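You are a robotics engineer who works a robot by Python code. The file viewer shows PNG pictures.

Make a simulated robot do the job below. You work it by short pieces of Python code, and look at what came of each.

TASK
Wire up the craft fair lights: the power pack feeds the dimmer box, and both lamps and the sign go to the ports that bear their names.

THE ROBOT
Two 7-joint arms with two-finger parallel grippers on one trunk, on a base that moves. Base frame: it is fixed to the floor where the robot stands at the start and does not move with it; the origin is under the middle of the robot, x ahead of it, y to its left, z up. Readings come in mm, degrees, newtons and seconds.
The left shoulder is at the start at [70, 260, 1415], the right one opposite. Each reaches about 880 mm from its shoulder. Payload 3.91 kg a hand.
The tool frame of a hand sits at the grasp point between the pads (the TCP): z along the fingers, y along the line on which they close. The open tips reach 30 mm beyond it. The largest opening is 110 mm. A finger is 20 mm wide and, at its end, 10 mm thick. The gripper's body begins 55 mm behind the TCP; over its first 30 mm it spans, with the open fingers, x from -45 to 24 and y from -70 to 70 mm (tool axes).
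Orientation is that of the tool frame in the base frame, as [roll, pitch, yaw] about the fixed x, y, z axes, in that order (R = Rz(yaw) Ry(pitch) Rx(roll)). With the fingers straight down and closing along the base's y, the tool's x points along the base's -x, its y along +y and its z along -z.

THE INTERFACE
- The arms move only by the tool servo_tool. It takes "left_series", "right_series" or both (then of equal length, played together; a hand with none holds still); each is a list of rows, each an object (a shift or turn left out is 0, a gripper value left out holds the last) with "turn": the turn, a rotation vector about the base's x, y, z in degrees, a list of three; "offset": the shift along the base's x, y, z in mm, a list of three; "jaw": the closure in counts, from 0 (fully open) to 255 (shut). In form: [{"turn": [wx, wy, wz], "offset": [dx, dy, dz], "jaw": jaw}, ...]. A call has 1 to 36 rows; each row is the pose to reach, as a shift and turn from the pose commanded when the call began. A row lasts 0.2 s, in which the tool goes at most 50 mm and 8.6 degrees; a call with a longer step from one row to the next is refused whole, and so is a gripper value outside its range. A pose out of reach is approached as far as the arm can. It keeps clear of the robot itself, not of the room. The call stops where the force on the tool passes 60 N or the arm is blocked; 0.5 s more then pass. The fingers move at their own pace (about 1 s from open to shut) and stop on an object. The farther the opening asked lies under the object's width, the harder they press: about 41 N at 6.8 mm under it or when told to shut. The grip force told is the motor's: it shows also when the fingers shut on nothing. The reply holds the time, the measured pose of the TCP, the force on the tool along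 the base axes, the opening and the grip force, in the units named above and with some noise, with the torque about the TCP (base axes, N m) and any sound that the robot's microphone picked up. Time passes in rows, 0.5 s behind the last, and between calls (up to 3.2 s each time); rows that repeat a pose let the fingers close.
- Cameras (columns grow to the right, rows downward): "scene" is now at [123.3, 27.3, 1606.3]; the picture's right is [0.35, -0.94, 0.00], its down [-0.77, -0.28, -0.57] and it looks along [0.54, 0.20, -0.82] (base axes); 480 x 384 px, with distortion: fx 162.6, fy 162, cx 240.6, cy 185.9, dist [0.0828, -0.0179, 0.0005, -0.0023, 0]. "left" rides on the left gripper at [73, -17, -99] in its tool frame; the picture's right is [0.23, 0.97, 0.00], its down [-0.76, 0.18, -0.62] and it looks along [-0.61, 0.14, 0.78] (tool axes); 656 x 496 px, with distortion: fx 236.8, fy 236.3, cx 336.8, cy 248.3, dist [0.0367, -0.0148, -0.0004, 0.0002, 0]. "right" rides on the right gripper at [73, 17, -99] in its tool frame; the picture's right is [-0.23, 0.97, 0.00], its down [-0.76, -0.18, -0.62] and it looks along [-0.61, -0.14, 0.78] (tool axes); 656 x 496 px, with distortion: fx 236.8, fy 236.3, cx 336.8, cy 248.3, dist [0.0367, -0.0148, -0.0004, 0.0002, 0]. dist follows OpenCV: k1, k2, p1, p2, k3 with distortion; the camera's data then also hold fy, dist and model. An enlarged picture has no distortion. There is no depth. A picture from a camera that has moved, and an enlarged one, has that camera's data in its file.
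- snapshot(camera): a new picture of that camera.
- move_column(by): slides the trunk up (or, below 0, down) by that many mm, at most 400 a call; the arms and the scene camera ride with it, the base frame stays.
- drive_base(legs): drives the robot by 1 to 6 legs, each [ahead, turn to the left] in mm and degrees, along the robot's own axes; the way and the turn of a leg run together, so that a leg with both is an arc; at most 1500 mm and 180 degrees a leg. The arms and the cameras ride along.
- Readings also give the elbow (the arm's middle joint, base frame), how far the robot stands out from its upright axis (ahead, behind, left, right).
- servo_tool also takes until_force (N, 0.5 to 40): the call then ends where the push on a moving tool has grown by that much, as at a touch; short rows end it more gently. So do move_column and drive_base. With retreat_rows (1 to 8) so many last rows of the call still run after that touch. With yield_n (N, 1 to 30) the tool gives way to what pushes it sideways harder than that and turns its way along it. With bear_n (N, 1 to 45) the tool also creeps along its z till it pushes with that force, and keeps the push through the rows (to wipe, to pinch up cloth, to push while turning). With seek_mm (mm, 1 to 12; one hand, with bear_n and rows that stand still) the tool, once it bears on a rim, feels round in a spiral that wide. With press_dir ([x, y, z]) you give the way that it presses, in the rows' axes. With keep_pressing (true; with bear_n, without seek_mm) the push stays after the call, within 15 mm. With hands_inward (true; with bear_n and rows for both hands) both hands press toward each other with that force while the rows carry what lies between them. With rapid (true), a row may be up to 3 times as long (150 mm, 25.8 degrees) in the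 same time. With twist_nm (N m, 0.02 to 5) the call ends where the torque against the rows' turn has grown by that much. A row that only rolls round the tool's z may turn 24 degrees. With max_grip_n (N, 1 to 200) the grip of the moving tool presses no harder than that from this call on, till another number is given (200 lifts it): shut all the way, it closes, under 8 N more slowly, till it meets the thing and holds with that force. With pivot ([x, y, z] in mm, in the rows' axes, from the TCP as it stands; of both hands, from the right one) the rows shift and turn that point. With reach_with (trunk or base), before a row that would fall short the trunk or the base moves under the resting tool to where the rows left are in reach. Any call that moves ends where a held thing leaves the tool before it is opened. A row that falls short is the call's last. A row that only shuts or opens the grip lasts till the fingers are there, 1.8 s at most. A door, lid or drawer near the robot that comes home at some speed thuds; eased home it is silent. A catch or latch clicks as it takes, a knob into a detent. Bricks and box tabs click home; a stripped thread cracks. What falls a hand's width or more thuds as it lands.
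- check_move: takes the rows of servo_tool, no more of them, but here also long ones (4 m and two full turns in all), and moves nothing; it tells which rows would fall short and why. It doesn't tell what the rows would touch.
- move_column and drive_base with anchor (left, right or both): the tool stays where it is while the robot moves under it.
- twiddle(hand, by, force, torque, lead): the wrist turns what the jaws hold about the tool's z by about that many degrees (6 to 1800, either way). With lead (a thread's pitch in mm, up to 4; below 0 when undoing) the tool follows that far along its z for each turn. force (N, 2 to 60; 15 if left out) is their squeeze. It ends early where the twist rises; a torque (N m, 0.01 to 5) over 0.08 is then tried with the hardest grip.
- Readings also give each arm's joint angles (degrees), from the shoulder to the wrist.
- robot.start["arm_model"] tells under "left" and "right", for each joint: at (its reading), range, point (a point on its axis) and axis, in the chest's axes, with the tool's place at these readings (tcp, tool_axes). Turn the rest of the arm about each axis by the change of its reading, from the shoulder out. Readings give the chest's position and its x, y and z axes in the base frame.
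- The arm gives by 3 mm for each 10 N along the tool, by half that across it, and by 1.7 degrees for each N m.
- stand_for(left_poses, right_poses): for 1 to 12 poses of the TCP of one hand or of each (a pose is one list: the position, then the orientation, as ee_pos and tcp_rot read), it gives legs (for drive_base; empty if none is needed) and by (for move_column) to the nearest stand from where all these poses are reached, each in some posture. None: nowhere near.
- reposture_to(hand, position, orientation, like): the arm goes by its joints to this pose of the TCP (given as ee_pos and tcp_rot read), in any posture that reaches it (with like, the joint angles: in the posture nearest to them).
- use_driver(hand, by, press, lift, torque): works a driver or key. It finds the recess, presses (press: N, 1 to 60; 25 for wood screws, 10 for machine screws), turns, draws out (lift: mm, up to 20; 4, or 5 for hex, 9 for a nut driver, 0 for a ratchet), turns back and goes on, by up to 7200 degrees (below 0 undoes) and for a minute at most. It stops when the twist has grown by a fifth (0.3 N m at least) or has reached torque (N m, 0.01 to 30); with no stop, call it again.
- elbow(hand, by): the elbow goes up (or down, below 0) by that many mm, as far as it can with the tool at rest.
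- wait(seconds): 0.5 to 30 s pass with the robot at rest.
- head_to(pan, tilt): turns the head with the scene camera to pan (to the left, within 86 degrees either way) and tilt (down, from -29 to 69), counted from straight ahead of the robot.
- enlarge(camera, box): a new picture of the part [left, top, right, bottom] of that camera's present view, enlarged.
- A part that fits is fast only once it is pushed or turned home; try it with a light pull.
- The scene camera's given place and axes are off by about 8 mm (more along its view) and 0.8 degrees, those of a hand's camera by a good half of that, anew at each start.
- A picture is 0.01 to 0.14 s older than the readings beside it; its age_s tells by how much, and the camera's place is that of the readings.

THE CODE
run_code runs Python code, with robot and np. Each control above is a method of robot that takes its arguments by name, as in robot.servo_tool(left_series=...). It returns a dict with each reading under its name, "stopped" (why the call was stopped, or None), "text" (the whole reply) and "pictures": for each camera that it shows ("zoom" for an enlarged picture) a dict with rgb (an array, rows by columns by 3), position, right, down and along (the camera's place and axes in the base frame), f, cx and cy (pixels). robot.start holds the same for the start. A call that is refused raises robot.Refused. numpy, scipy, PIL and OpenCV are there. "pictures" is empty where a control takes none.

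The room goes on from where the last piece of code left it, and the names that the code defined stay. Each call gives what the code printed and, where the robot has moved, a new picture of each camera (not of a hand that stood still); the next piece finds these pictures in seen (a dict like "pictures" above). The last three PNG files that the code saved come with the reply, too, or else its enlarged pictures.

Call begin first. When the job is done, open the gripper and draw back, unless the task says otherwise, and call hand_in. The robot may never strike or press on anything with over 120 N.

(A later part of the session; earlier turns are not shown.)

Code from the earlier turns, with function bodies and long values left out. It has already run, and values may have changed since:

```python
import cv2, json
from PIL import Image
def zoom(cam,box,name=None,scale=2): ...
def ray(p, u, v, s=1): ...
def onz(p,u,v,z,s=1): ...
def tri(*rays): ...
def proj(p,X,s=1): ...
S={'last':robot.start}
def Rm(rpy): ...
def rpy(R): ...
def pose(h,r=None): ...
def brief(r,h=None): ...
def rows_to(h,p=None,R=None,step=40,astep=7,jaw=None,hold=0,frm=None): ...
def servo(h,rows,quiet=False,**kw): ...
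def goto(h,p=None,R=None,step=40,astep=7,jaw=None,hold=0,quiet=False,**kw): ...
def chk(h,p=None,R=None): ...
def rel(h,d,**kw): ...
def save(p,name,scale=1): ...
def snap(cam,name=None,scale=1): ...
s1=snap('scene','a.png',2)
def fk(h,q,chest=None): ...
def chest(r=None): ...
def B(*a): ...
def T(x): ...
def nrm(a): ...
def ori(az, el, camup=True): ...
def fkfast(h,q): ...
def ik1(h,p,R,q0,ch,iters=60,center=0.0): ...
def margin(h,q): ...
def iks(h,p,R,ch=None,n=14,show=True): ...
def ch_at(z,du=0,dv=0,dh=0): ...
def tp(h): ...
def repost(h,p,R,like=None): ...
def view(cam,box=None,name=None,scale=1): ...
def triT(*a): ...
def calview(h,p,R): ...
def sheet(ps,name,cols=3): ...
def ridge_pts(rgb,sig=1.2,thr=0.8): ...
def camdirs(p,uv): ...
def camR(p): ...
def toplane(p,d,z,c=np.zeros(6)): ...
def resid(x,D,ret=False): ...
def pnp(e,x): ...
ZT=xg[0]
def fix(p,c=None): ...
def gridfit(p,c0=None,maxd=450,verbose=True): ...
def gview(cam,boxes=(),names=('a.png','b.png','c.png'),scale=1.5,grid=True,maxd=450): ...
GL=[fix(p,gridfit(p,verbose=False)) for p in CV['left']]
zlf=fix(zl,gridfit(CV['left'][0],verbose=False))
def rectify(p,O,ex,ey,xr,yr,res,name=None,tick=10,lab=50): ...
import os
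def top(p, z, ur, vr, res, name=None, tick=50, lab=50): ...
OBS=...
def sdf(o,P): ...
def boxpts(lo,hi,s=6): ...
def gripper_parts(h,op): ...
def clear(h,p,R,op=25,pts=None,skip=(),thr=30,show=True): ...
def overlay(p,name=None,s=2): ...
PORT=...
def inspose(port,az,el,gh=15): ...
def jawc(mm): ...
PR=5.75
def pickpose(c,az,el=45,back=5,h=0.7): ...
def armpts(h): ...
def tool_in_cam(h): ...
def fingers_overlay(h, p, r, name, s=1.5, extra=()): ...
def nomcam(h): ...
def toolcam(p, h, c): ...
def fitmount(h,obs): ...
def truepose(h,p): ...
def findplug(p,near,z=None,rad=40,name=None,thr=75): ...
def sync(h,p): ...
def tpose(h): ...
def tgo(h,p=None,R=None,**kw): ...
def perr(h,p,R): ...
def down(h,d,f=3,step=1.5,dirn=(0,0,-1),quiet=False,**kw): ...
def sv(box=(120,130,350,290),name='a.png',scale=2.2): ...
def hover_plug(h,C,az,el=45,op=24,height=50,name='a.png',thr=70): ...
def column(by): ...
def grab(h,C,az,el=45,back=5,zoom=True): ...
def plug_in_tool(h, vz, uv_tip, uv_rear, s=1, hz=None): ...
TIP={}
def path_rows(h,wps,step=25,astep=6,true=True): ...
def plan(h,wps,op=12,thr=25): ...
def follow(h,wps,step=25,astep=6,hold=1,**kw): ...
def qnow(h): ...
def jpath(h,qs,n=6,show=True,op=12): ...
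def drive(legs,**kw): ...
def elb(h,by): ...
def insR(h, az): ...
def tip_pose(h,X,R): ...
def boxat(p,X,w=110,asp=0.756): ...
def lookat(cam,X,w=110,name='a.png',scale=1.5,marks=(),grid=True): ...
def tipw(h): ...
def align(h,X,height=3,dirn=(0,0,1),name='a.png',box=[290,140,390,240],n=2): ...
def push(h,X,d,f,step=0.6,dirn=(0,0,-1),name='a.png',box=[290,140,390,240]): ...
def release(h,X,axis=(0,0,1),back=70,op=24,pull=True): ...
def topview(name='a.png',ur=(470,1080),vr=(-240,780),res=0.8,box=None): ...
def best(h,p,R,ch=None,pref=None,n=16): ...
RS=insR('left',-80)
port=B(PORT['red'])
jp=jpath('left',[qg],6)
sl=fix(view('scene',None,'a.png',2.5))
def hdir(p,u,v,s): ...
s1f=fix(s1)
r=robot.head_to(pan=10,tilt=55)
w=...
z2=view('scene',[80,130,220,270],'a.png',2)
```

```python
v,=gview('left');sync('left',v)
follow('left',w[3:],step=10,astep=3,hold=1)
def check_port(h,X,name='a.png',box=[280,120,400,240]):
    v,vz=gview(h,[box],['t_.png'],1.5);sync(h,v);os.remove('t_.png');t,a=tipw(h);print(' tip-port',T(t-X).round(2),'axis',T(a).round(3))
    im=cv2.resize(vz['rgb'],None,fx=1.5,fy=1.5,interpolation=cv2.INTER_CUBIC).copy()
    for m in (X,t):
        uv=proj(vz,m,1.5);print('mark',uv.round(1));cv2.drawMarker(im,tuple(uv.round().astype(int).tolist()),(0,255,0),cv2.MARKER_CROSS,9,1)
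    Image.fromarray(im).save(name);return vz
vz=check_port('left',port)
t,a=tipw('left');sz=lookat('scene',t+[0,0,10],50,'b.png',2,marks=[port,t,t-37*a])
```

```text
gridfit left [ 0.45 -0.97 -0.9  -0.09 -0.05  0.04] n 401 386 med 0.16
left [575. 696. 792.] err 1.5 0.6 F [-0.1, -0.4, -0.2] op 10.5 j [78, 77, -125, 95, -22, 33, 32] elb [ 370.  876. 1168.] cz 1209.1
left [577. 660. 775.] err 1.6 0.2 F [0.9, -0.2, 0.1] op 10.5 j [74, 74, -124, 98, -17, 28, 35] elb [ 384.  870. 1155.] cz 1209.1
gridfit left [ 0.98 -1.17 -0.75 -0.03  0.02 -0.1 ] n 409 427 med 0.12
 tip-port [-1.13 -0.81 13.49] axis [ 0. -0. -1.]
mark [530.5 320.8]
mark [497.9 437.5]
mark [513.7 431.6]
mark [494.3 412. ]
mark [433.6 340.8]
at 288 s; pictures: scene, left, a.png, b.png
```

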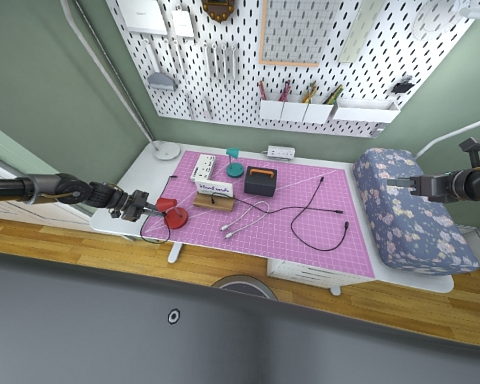

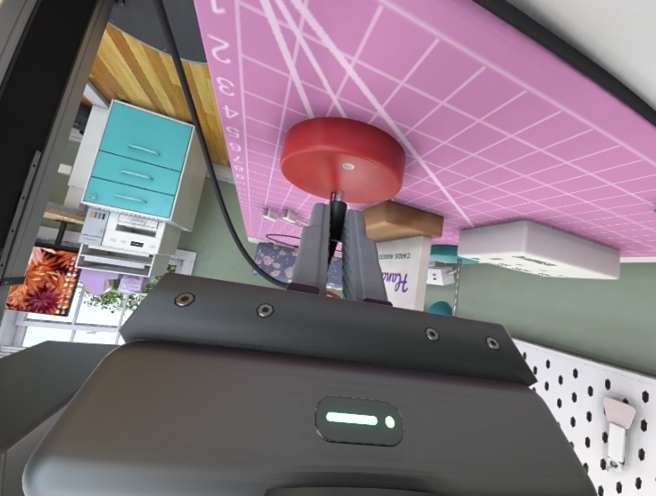

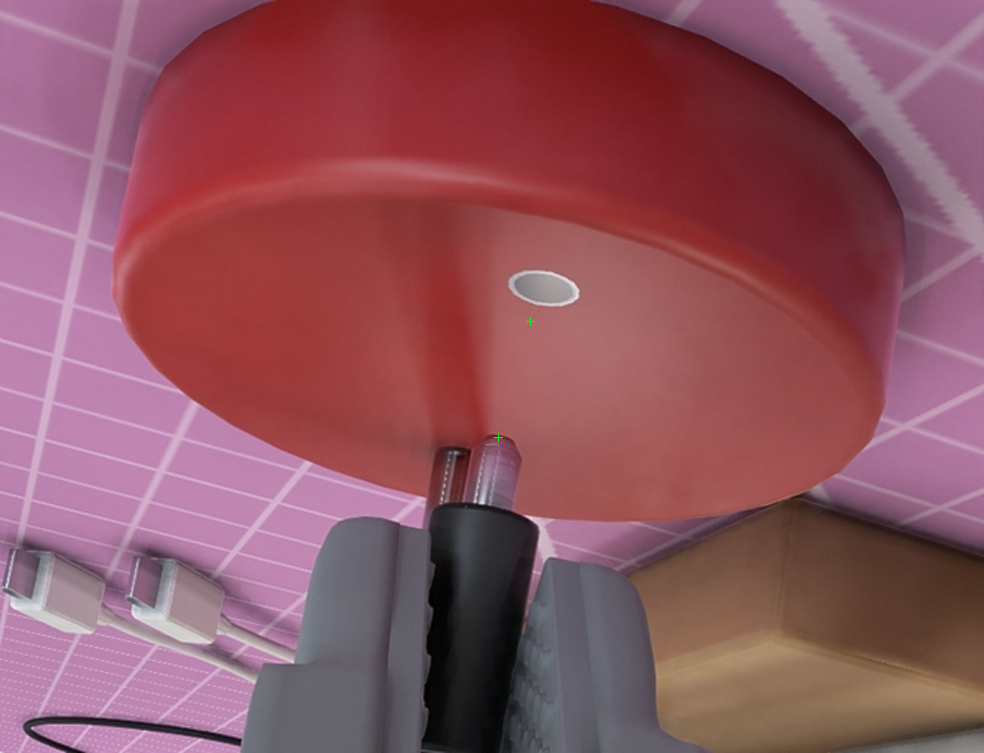

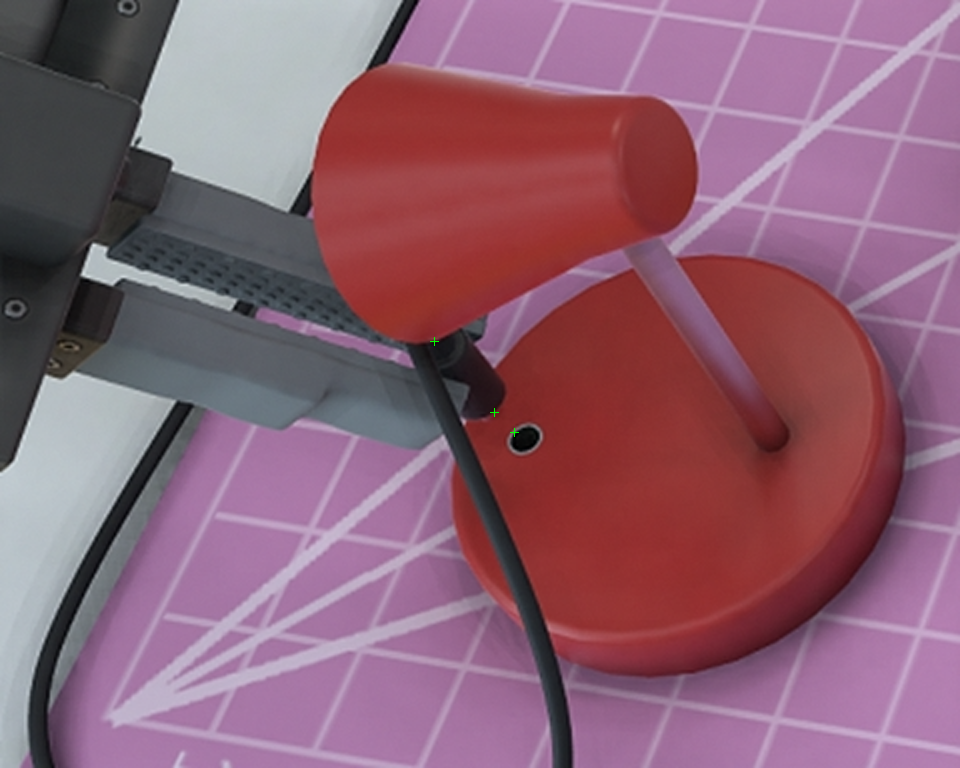

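```python
print(triT(ray(vz,544,288,1.5),ray(GL[1],349,48)))
print(triT(ray(vz,544,288,1.5),ray(zlf,522,180)))
print(triT(ray(vz,544,288,1.5),ray(sz,524,439,2)))
print(triT(ray(vz,544,288,1.5),ray(v,317.5,103)))
print(T(onz(vz,544,288,715.0,1.5)),T(onz(vz,544,288,715.5,1.5)))
```

```text
(array([580.7, 638.4, 715.3]), array([0.4, 0.4]))
(array([581.1, 639.4, 715.9]), array([0.3, 0.3]))
(array([580.9, 637.8, 714.8]), array([0.4, 0.4]))
(array([581.2, 637.9, 715. ]), array([0., 0.]))
[581.27 637.84 715.  ] [580.95 638.82 715.5 ]
at 288 s; pictures: none, as the robot has not moved
```

```python
PORT['red']=[581.1,638.2,715.2];port=B(PORT['red'])
vz2=align('left',port,n=3,name='b.png')
r=push('left',port,13,6)
```

```text
gridfit left [-0.08 -1.87 -1.53 -0.04 -0.05  0.01] n 334 369 med 0.14
 tip-port [-0.9   0.86  2.75] axis [ 0. -0. -1.] [-0.2, 0.8, -0.4]
gridfit left [-0.66 -0.27 -0.86  0.11 -0.04 -0.03] n 323 384 med 0.12
 tip-port [ 0.59 -0.05  3.42] axis [ 0. -0. -1.] [-0.1, -0.6, -0.4]
gridfit left [-0.62 -0.42 -0.85  0.08 -0.04 -0.02] n 323 373 med 0.12
 tip-port [0.51 0.04 3.16] axis [ 0. -0. -1.] [-0.5, -0.2, 0.4]
mark [499.4 341. ]
mark [499.  375.5]
stopped F [-0.4  0.7 -0.4] op 10.4 []
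gridfit left [ 0.44 -0.54 -2.09  0.03 -0.11  0.03] n 270 352 med 0.12
 tip-port [-0.15 -0.53 -4.39] axis [ 0.   -0.01 -1.  ]
at 295 s; pictures: scene, left, b.png, a.png
```

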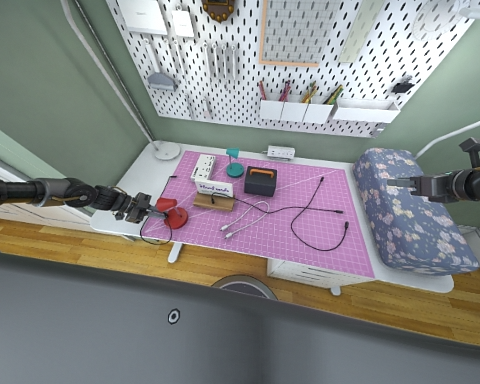

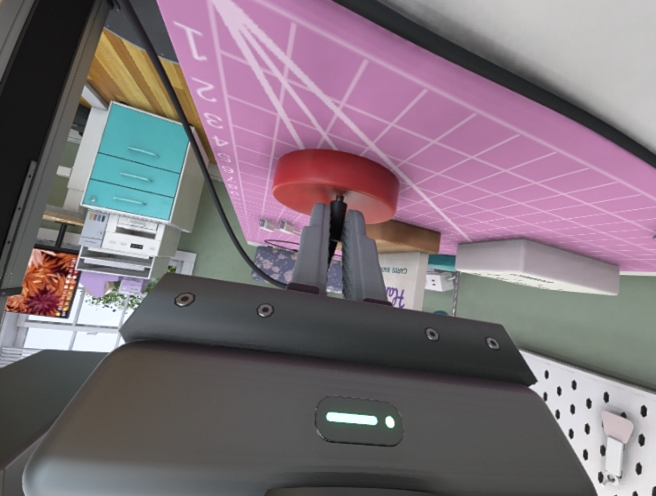

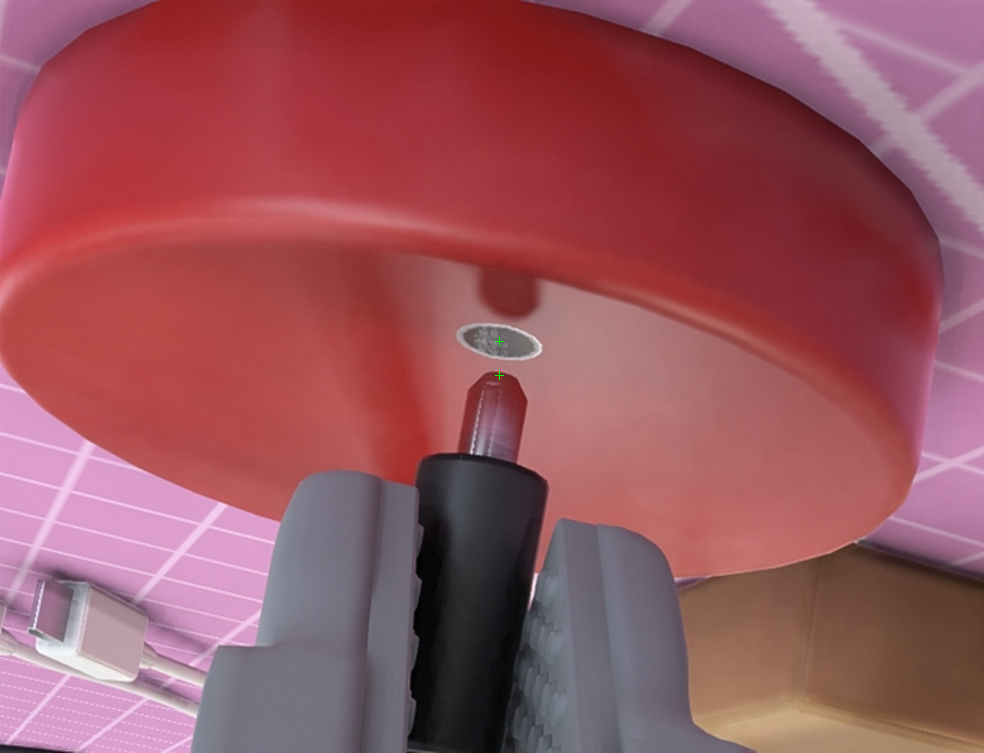

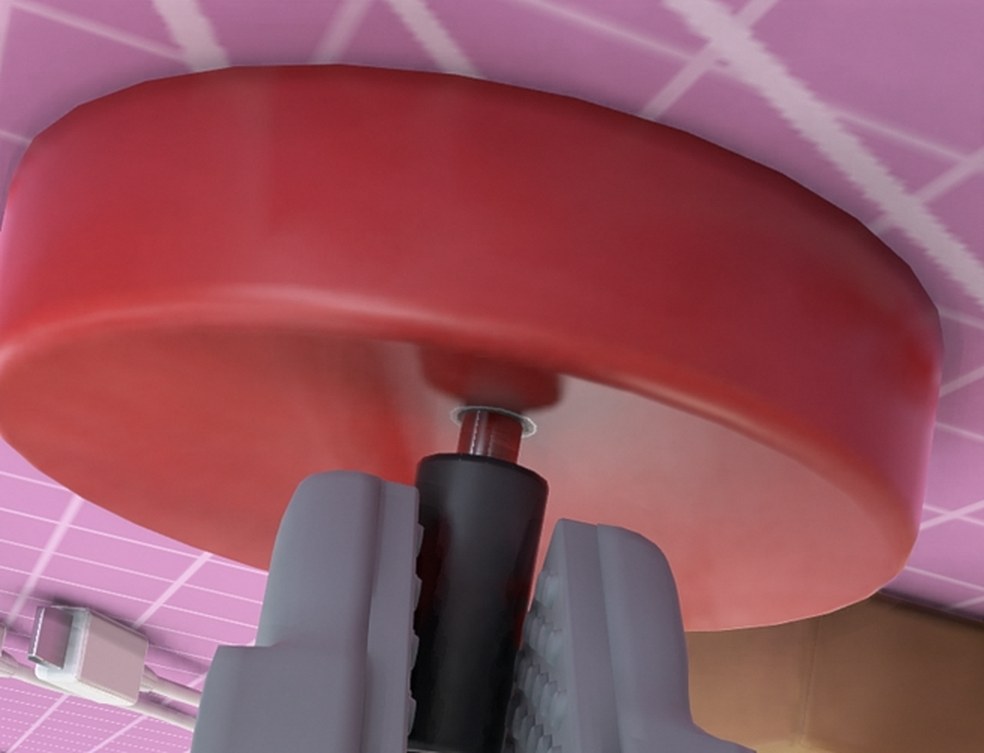

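```python
r=push('left',port,13,20,name='b.png')
if 'snap' in r['text']:
    release('left',port)
    lookat('left',port+[0,0,15],130,'a.png')
```

```text
ran out F [ 0.   1.3 17.8] op 10.4 ['heard: snap']
gridfit left [ 0.24 -2.09 -1.71  0.05  0.01  0.05] n 260 323 med 0.13
 tip-port [-0.17 -0.44 -9.73] axis [ 0.01 -0.02 -1.  ]
eased F [ 3.8 -0.6  0.4] tip [-0.3 -0.4 -9.7]
pull held [ 0.4 -0.4  0.5] tip [-1.   0.  -9.8] []
reseat True [-0.5  0.5 -0.8] tip [-1.   0.  -9.8] []
backed None [-0.1  0.  -0.2] []
gridfit left [-0.   -0.28 -0.15  0.01  0.   -0.02] n 262 297 med 0.17
at 310 s; pictures: scene, left, b.png, a.png
```

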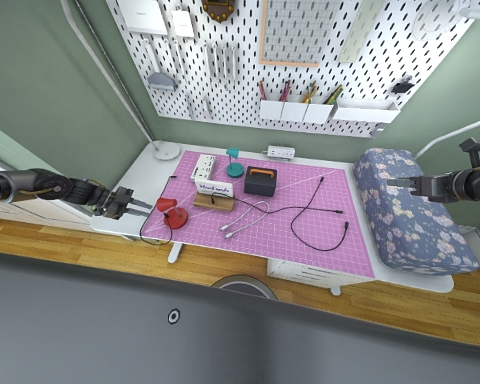

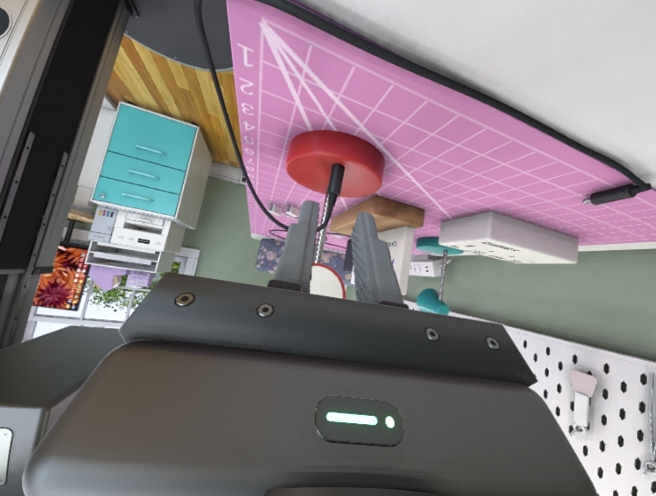

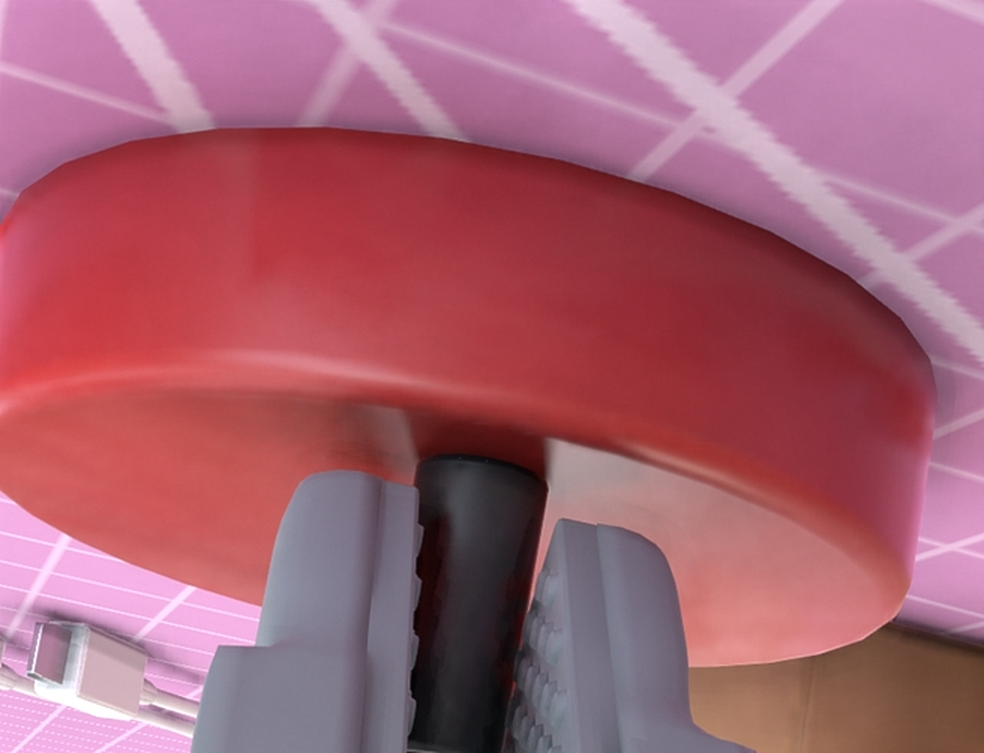

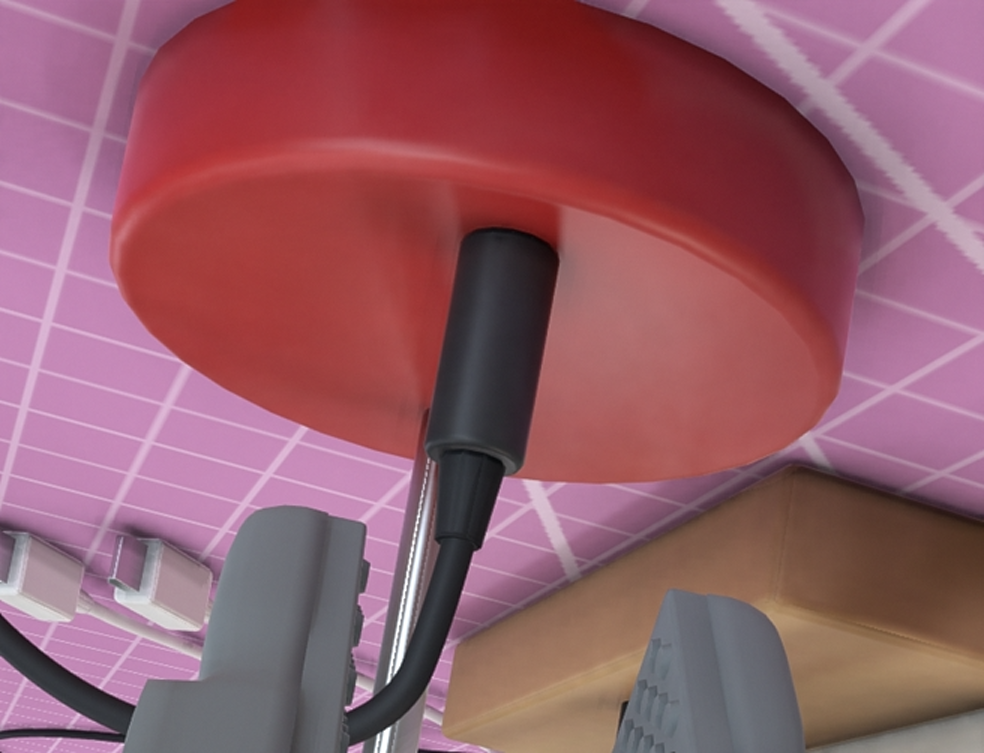

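```python
follow('left',[(B(580,740,900),None),(B(620,700,1000),ori(-60,55,False))],hold=0)
Rh=ori(90,90,False);ph=B(830,246,828)
q=best('right',ph,Rh);print(qnow('right'))
w=[(B(780,50,960),ori(60,75,True)),(B(830,246,900),Rh)]
plan('right',w,40)
q=best('right',ph+[0,0,80],Rh);jp=jpath('right',[q],5,op=40)
```

```text
left [580. 740. 902.] err 2.5 0.0 F [0.8, 0.4, 0.6] op 24.4 j [90, 87, -112, 97, -50, 40, 26] elb [ 316.  885. 1200.] cz 1208.9
left [ 619.  698. 1000.] err 2.1 0.3 F [-0.1, 0.2, -0.4] op 24.4 j [100, 88, -98, 116, -61, 19, 63] elb [ 309.  889. 1213.] cz 1208.9
  best margin 3 [  85.  -20. -137.   29.  -59.   36.   61.] elbow [ 610.  140. 1158.]
[ 70.9  78.7 -64.7 126.8 -61.1 -16.3 -67.8]
every row is in reach
  path clear [] of 37
  best margin 7 [  95.  -16. -127.   38.  -68.   32.   59.] elbow [ 621.  120. 1220.]
[738. -64. 939.] az 47 el 60 plug dir [ 0.91  0.18 -0.38] elb [ 475. -320. 1162.] []
[764.  25. 885.] az 76 el 67 plug dir [ 0.72 -0.01 -0.69] elb [ 567. -232. 1158.] []
[782. 101. 857.] az 105 el 73 plug dir [ 0.45 -0.28 -0.85] elb [ 625. -121. 1172.] []
[805. 169. 862.] az 129 el 81 plug dir [ 0.19 -0.56 -0.8 ] elb [ 644.    1. 1196.] [(9.2, 'finger', 'handle')]
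code44:9: RuntimeWarning: invalid value encountered in arcsin
  print(T(P).round(0),'az %.0f el %.0f'%(np.degrees(np.arctan2(z[1],z[0])),-np.degrees(np.arcsin(z[2]))),'plug dir',a.round(2),'elb',T(pts[3]).round(0),clear(h,P,R,op,np.array(pts),show=False)[:2])
[830. 246. 908.] az 39 el nan plug dir [ 0.   -0.71 -0.7 ] elb [ 621.  120. 1220.] []
at 314 s; pictures: scene, left
```

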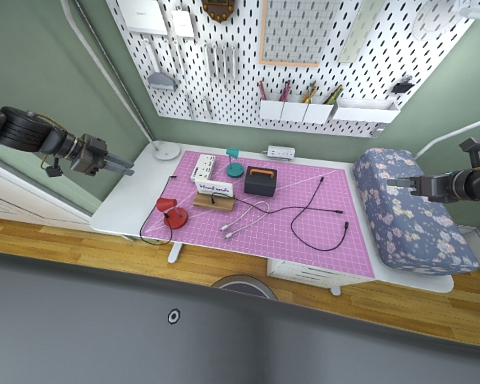

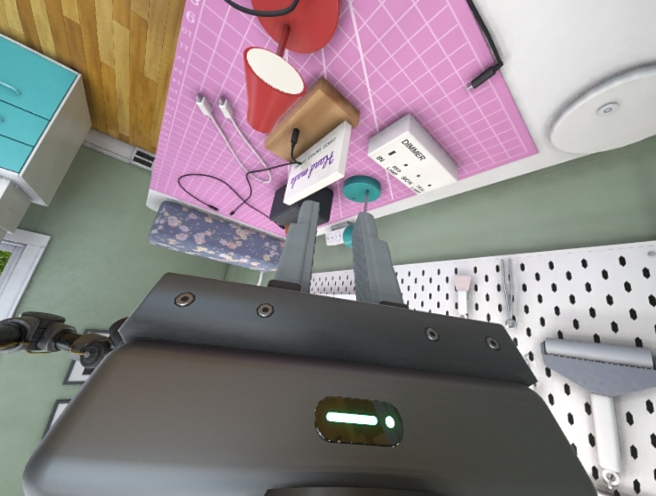

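```python
drive([[20,0],[0,25]])
r=robot.head_to(pan=-22,tilt=55);S['last']=r
w=[(B(830,246,910),Rh)]
plan('right',w+[(ph,Rh)],40)
servo('right',[{'jaw':jawc(40)}],quiet=True)
follow('right',w)
v,vz=gview('right',[[260,120,420,280]]);sync('right',v)
overlay(vz,'a.png',1.5);
```

```text
chest [ 213.  252. 1209.] hd 25.1 L [407. 835. 998.] R [ 834.   97. 1011.] None
every row is in reach
  path clear [((6.0, 27), ('finger', 'pack')), ((13.0, 26), ('finger', 'handle'))] of 27
right [830. 249. 909.] err 3.0 0.2 F [-0.5, -0.2, 0.9] op 40.1 j [99, 31, -114, 93, -70, 7, 86] elb [ 763.   31. 1250.] cz 1210.2
gridfit right [ 1.21 -0.82 -0.25 -0.22 -0.04  0.08] n 996 956 med 0.23
at 324 s; pictures: scene, right, left, a.png
```

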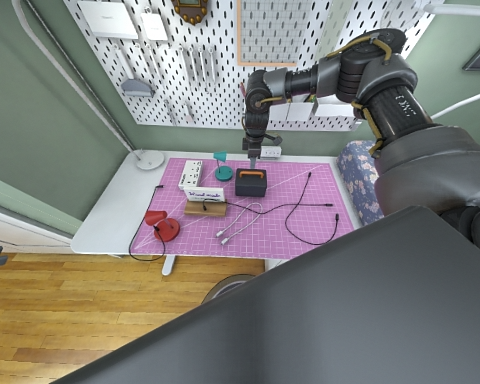

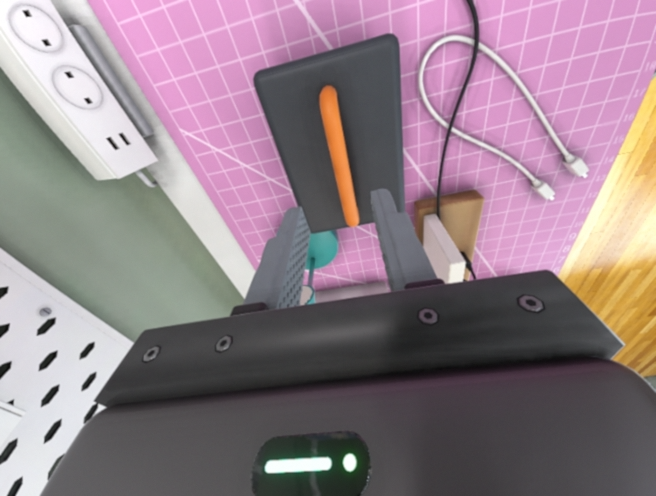

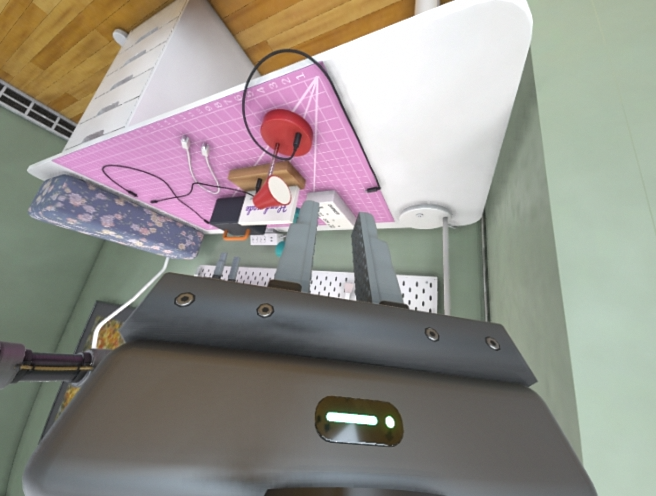

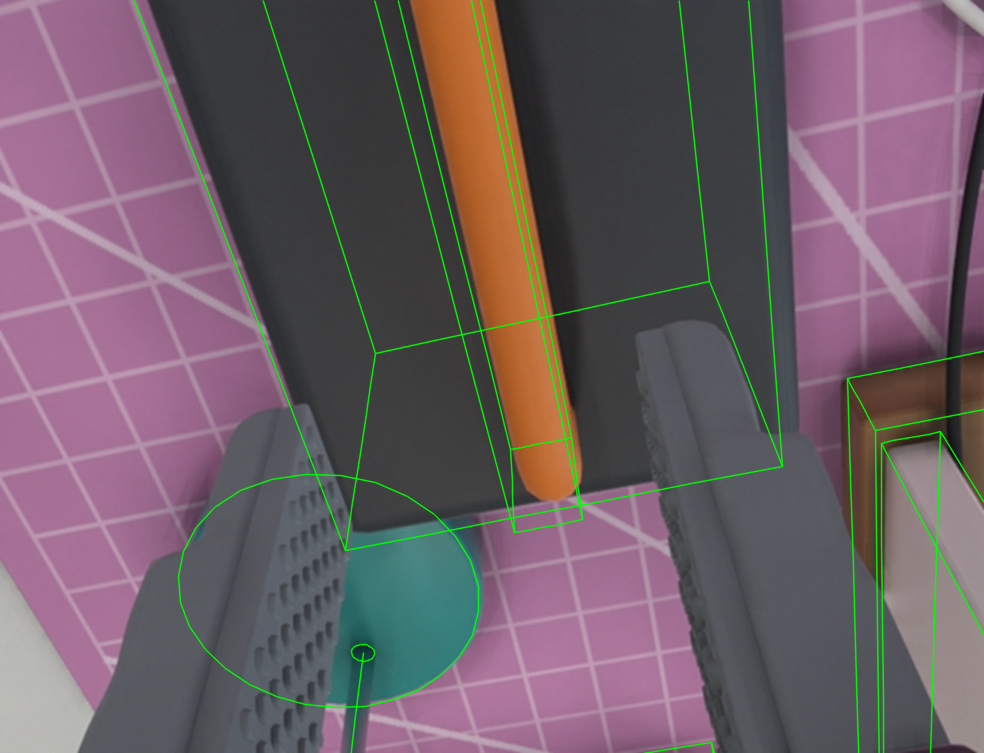

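```python
follow('right',[(B(828,245,850),Rh)],step=12)
v,=gview('right');sync('right',v)
r=tgo('right',B(828,245,830),Rh,step=4,until_force=4);print(T(tpose('right')[0]))
r=servo('right',[{'jaw':255},{},{},{}])
for i in range(4):
    r=servo('right',[{'offset':[0,0,1.5]},{'offset':[0,0,3]},{'offset':[0,0,3]},{'offset':[0,0,3]}],quiet=True);print(T(tpose('right')[0]).round(1),T(r['right_force']).round(1),r['right_ft_torque'])
```

```text
right [829. 244. 849.] err 1.8 0.2 F [0.0, 0.4, 0.3] op 40.1 j [92, 31, -115, 89, -66, 2, 84] elb [ 768.   37. 1210.] cz 1210.2
gridfit right [ 0.95 -1.43  0.71 -0.16 -0.12  0.05] n 1145 972 med 0.21
right pos [770.5, 385.5, 829.4] rot [179.8, -0.1, -79.8] F [0.2, 0.9, 0.5] T [-0.01, -0.06, 0.01] open 40.1 gf 0.0
    j [89.9, 30.0, -115.3, 87.5, -64.8, 1.1, 82.8] elb [748.5, 174.5, 1194.8]
    ["right joints allow a turn about the tool's z of: [90.0, -260.0]"]
[825.57 244.02 830.84]
right pos [771.9, 384.6, 830.1] rot [179.8, 0.0, -80.4] F [-2.5, -0.3, 0.2] T [0.01, -0.05, -0.22] open 11.5 gf 41.0
    j [89.9, 30.1, -115.2, 87.6, -64.8, 1.1, 83.1] elb [750.3, 172.1, 1195.1]
    ["right joints allow a turn about the tool's z of: [90.0, -260.0]"]
[826.8 242.9 831.5] [-2.9 -1.3 -7.1] [0.19, -0.05, -0.2]
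[827.2 242.3 830.7] [ -1.8  -0.6 -14.5] [0.18, 0.03, 0.04]
[829.1 242.6 830.5] [  0.1   0.7 -22. ] [-0.02, -0.02, 0.0]
[828.8 243.6 833.6] [ -0.3   0.7 -20.3] [-0.03, -0.02, 0.01]
at 332 s; pictures: scene, right
```

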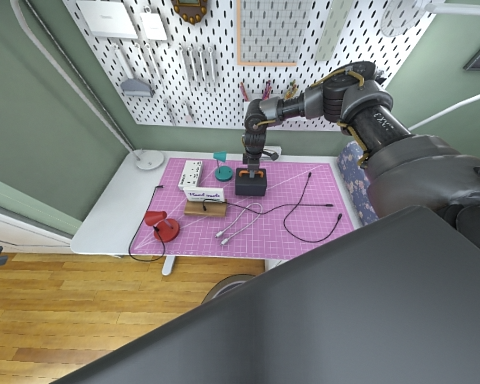

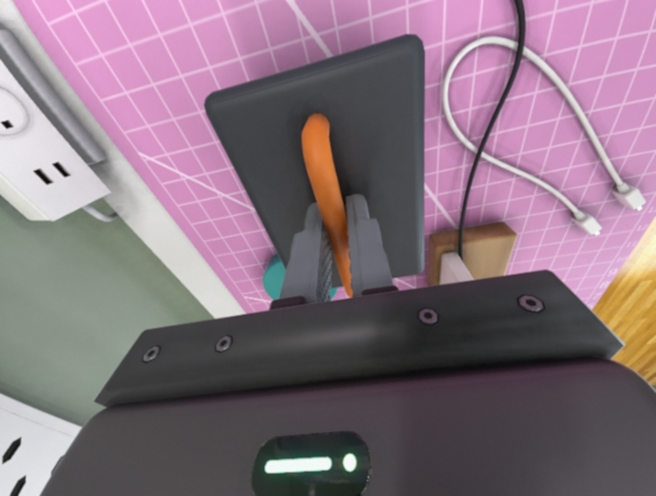

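```python
r=servo('right',[{'offset':(B(-29,0,0)*i/10).tolist()} for i in range(1,11)]+[{'offset':B(-29,0,0).tolist()}],quiet=True);print(T(tpose('right')[0]).round(1),T(r['right_force']).round(1))
for i in range(10):
    r=servo('right',[{'offset':[0,0,-1]},{'offset':[0,0,-2]},{'offset':[0,0,-2]},{'offset':[0,0,-2]}],quiet=True);print(T(tpose('right')[0]).round(1),T(r['right_force']).round(1))
    if r['right_force'][2]>-2.5:break
r=servo('right',[{'jaw':jawc(40)},{},{}],quiet=True)
r=rel('right',[0,0,90],step=12,hold=1)
v,=gview('right');sync('right',v)
for k in('pack','handle'):
    o=OBS[k];OBS[k]=('box',np.array(o[1])+[-31,-1,0],np.array(o[2])+[-29,-1,0])
overlay(v,'a.png',1.5);
```

```text
[798.6 244.1 842.9] [  0.3  -0.1 -21.5]
[797.8 244.4 841.9] [  0.7   0.3 -20.9]
[798.1 244.3 837.7] [  0.7  -0.  -21.1]
[798.9 245.7 837.5] [  0.1  -0.6 -21.4]
[799.1 245.  833.7] [  0.6  -0.7 -21.4]
[799.2 245.1 833.6] [  0.1  -0.9 -21.6]
[798.  243.6 830.2] [ -0.3   0.6 -20.2]
[798.  243.6 830.2] [ -0.   -3.6 -16.8]
[798.1 243.7 830.3] [ -3.5  -4.7 -11.6]
[798.1 243.7 830.3] [-3.2 -6.1 -7.5]
[798.1 243.6 830.3] [ 0.  -3.9 -2.9]
right pos [743.9, 380.1, 910.3] rot [179.6, 0.1, -79.7] F [0.4, 0.1, -1.3] T [-0.03, 0.02, 0.0] open 40.5 gf 0.0
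    j [98.9, 32.3, -113.7, 100.2, -70.0, 4.4, 91.9] elb [752.2, 157.0, 1256.1]
    ["right joints allow a turn about the tool's z of: [80.0, -270.0]"]
gridfit right [ 1.07 -0.89  0.24 -0.23 -0.2   0.1 ] n 1084 988 med 0.24
at 349 s; pictures: scene, right, a.png
```

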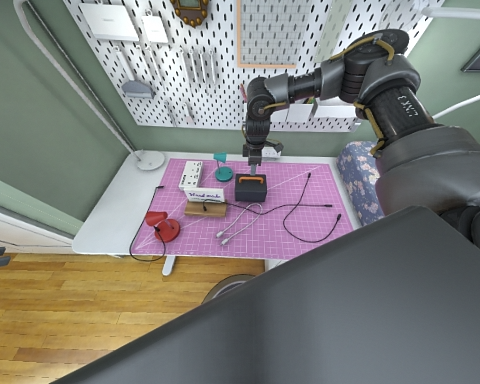

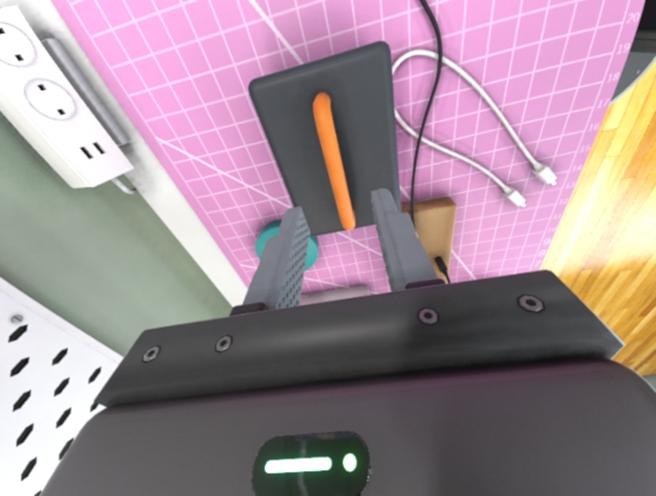

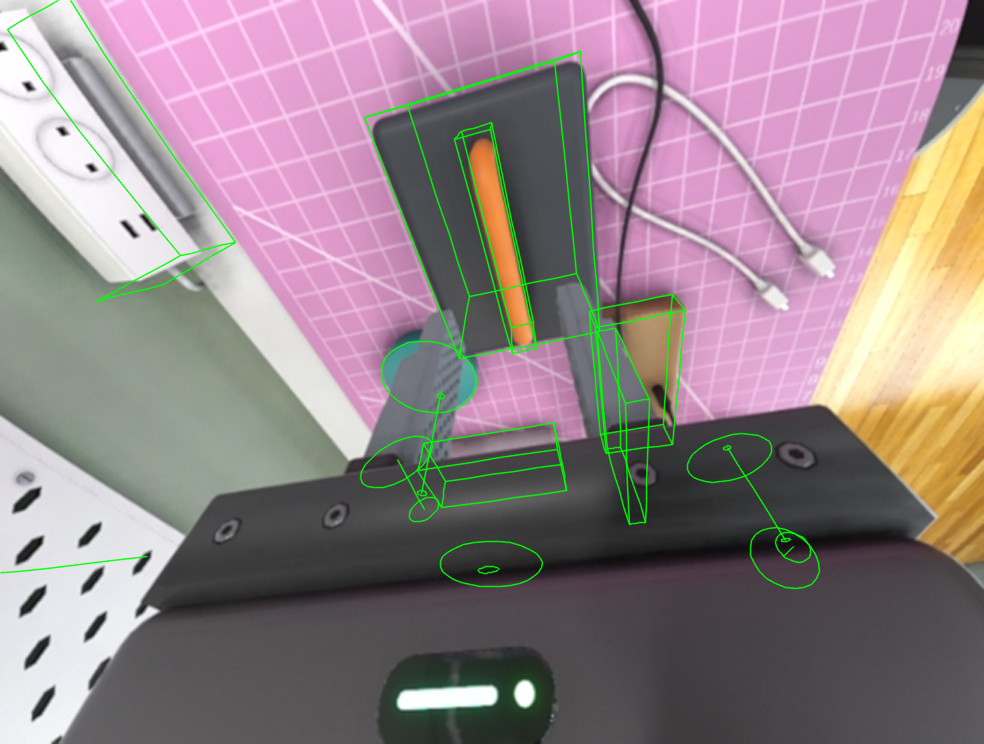

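```python
tv=topview('a.png')
p,R=pickpose(B(685,-158,ZT+PR),-15);print('pick');o=iks('right',p,R,n=14)
TIP['right']=(np.array([14.3,0,47]),nrm([0.71,0,0.70]))
for az in (85,95):
    RS=insR('right',az);pT=tip_pose('right',B(PORT['teal'])+[0,0,-10],RS);print('teal',az);o=iks('right',pT,RS,n=10)
    clear('right',pT,RS,24,o[0][2],thr=45)
for az in (30,40):
    RS=insR('right',az);pT=tip_pose('right',B(PORT['dT'])+[0,0,-10],RS);print('dT',az);o=iks('right',pT,RS,n=10)
    if o: clear('right',pT,RS,24,o[0][2],thr=45)
```

```text
gridfit scene [ 0.3   0.46 -0.23  0.01 -0.03  0.02] n 672 624 med 0.28
pick
  margin 23 [ -15.   73.  -72.  114.   61.  -51. -102.] elbow [ 514. -285. 1080.] wrist [ 537. -118.  856.]
  margin 20 [ -46.   24.   19.  116.    5.  -42. -132.] elbow [ 254. -198.  957.] wrist [ 537. -118.  856.]
  margin 13 [ 54.  10. 134. 114.  60. -92.  12.] elbow [683.  87. 980.] wrist [ 537. -118.  856.]
teal 85
  margin 47 [ 57.  30. -77.  52. -37.  14.  43.] elbow [ 721.   23. 1035.] wrist [904. 203. 882.]
   clear [(1.0, 'palm', 'pack'), (4.5, 'finger', 'tealbase'), (16.1, 'cam', 'pack'), (27.6, 'finger', 'table'), (33.4, 'finger', 'pack'), (43.6, 'palm', 'handle')]
teal 95
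  margin 33 [ 62.  24. -84.  35. -43.  30.  32.] elbow [ 729.   71. 1051.] wrist [932. 203. 882.]
  margin 19 [ 46.  -4.  55.  39. -36. -83. -73.] elbow [646. 169. 965.] wrist [932. 203. 882.]
   clear [(4.5, 'finger', 'tealbase'), (14.6, 'palm', 'pack'), (23.7, 'fore', 'bins'), (24.0, 'wrist', 'bins'), (27.6, 'finger', 'table'), (42.6, 'finger', 'pack')]
dT 30
  margin 12 [ 57. -11. -52.  18.  -5. -31.  52.] elbow [ 632.  269. 1029.] wrist [819. 482. 900.]
  margin 1 [  64.  -22.  108.   11.   13.   12. -107.] elbow [ 631.  286. 1049.] wrist [819. 482. 900.]
   clear [(5.0, 'finger', 'dimmer'), (28.7, 'palm', 'tealshade'), (38.7, 'palm', 'tealstem'), (39.5, 'cam', 'dimmer')]
dT 40
  margin 17 [ 59.  -6. -66.  21. -16. -22.  63.] elbow [ 654.  248. 1035.] wrist [835. 459. 900.]
  margin 14 [ 52.  -9. -33.  24.  -6. -30.  27.] elbow [ 635.  247. 1009.] wrist [835. 459. 900.]
   clear [(5.0, 'finger', 'dimmer'), (13.6, 'palm', 'tealshade'), (20.2, 'palm', 'tealstem'), (36.6, 'wrist', 'tealshade'), (40.7, 'fore', 'tealshade')]
at 349 s; pictures: a.png
```

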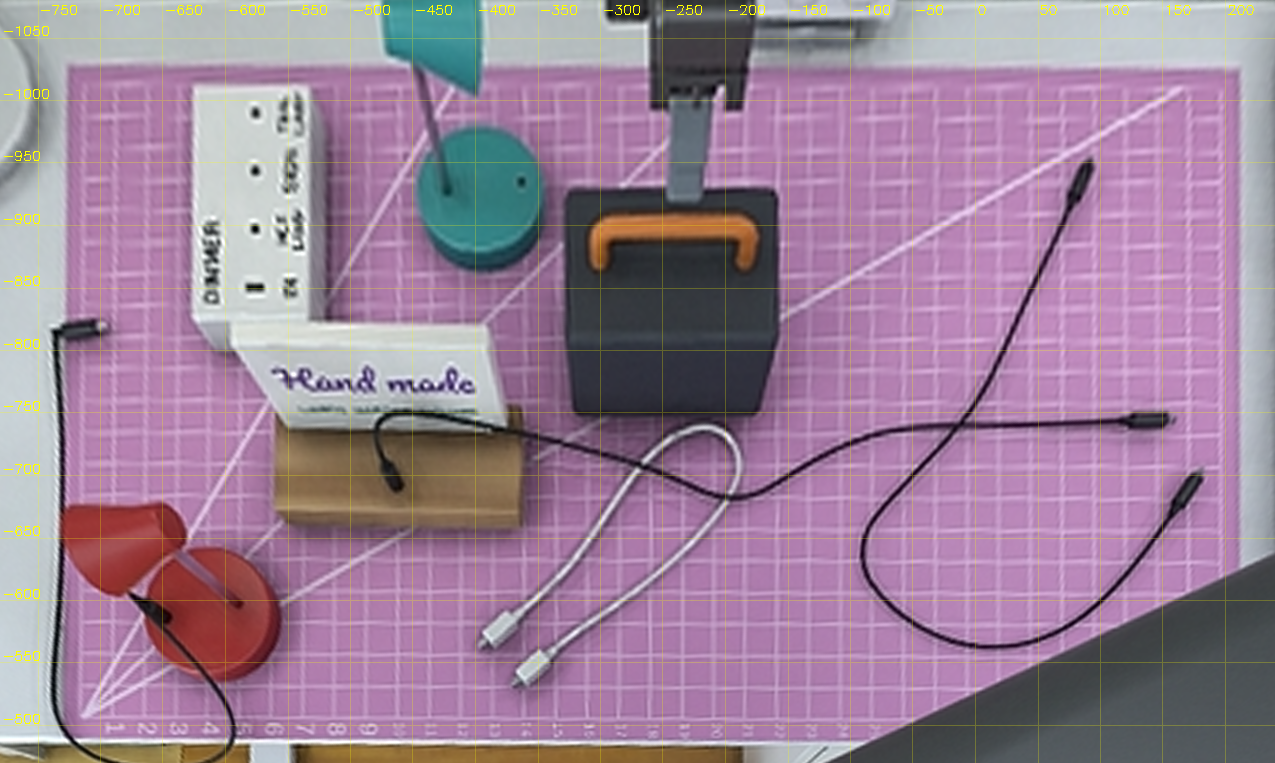

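```python
C=B(688,-170,ZT+PR);p,R=pickpose(C,-33)
o=iks('right',p+[0,0,50],R,n=16);o0=iks('right',p,R,n=10)
w=[(B(800,60,930),ori(50,75,True)),(B(720,-120,860),ori(-10,55,True)),(p+[0,0,50],R),(p+[0,0,2],R)]
plan('right',w,24,thr=40)
```

```text
margin 20 [ -43.   51.  -13.  124.   58.  -66. -130.] elbow [ 378. -275. 1014.] wrist [559. -86. 906.]
  margin 19 [ -41.   26.   12.  125.   35.  -63. -144.] elbow [ 279. -191.  939.] wrist [559. -86. 906.]
  margin 11 [ -32.   65.  -39.  124.   73.  -68. -122.] elbow [ 463. -288. 1052.] wrist [559. -86. 906.]
  margin 8 [ 36. -15. 124. 124. -54. -65. 163.] elbow [543. 200. 904.] wrist [559. -86. 906.]
  margin 26 [ -40.   46.  -15.  115.   49.  -60. -123.] elbow [ 368. -259.  990.] wrist [559. -86. 856.]
  margin 24 [ -28.   63.  -43.  114.   60.  -65. -108.] elbow [ 462. -279. 1035.] wrist [559. -86. 856.]
  margin 18 [ -8.  70. -73. 114.  66. -68. -98.] elbow [ 521. -271. 1056.] wrist [559. -86. 856.]
  margin 9 [ 39. -14. 129. 115. -44. -59. 148.] elbow [555. 202. 912.] wrist [559. -86. 856.]
right hand would fall short: row 21 (row 21: joint 5 at its end (1 is at the shoulder); short by 16.0 mm and 4.0 degrees; another posture of the arm reaches the last pose; with reach_with the robot looks for a place from which the rows are in reach)
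  path clear [((2.7, 43), ('finger', 'table')), ((36.2, 40), ('palm', 'floral')), ((38.6, 40), ('finger', 'floral')), ((39.5, 43), ('box', 'table'))] of 43
at 349 s; pictures: scene
```

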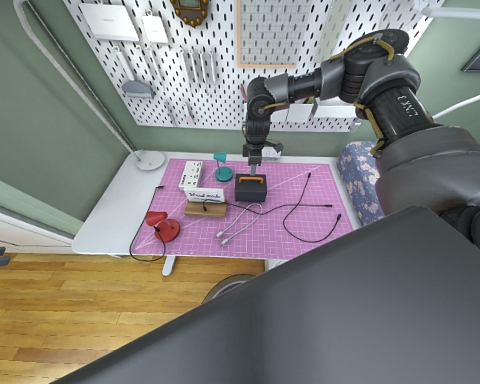

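```python
drive([[0,-25]])
r=robot.head_to(pan=0,tilt=55);S['last']=r
w=[(B(730,-100,880),ori(10,65,True)),(p+[0,0,50],R),(p+[0,0,2],R)]
plan('right',w,24,thr=40)
o=iks('right',p+[0,0,50],R,n=12)
```

```text
chest [ 214.  252. 1215.] hd 0.2 L [637. 699. 998.] R [742.   0. 911.] None
every row is in reach
  path clear [((2.7, 32), ('finger', 'table')), ((36.2, 29), ('palm', 'floral')), ((38.6, 29), ('finger', 'floral')), ((39.5, 32), ('box', 'table'))] of 32
  margin 28 [ 23.  59. -70. 116.  17. -78. -91.] elbow [ 383. -315. 1015.] wrist [559. -86. 906.]
  margin 28 [ 37.  61. -80. 116. -15. -78. -57.] elbow [ 418. -322. 1048.] wrist [559. -86. 906.]
  margin 12 [ -1. -11.  18. 115.  37. -59. 150.] elbow [306.  59. 842.] wrist [559. -86. 906.]
  margin 0 [ 78. -23. 146. 116. -21. -56.  84.] elbow [ 627.  126. 1117.] wrist [559. -86. 906.]
at 352 s; pictures: scene, right, left
```

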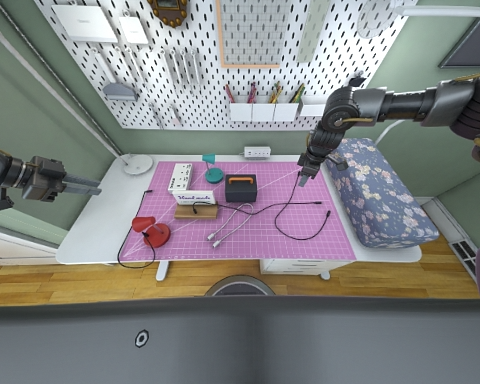

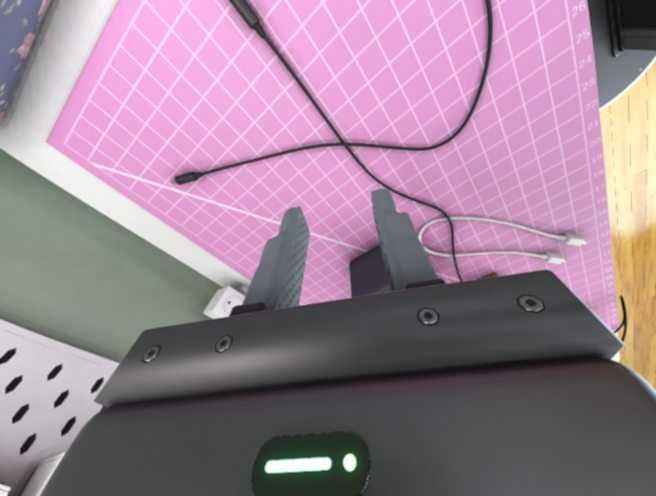

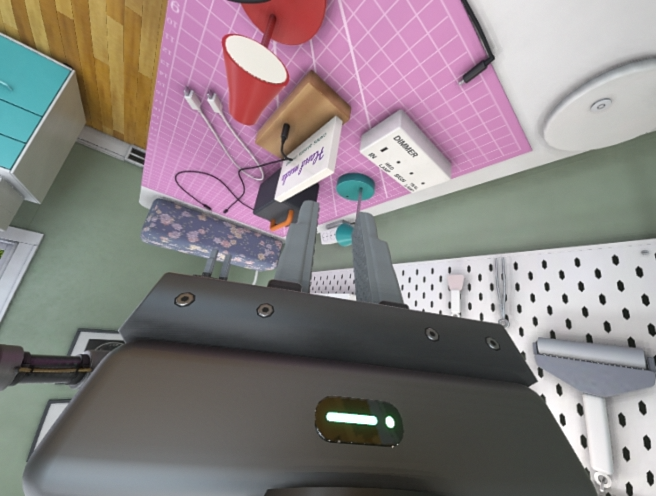

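```python
servo('right',[{'jaw':jawc(24)}],quiet=True)
follow('right',w[:1],hold=0)
res=hover_plug('right',C,-33)
```

```text
right [ 731. -101.  882.] err 2.0 0.4 F [-0.1, -0.7, 0.2] op 24.7 j [98, 56, -124, 116, -45, -25, -48] elb [ 522. -305. 1230.] cz 1214.5
right pos [689.6, -39.4, 769.1] rot [179.8, -44.5, -22.5] F [0.1, 0.1, 0.1] T [0.02, 0.02, 0.02] open 24.7 gf 0.1
    j [69.7, 51.0, -118.0, 114.3, -53.3, -73.0, 0.1] elb [567.7, -186.4, 1109.7]
    ["right joints allow a turn about the tool's z of: [360.0, -200.0]"]
gridfit right [ 1.46 -1.67  0.4   0.06 -0.16  0.01] n 1525 1134 med 0.13
plug [ 684.2 -166.3  698.6] az -33.6 len 30.2 wid 11.3
   clear [(34.0, 'palm', 'floral'), (36.4, 'finger', 'floral'), (47.6, 'finger', 'table')]
at 360 s; pictures: scene, right, b.png, a.png
```

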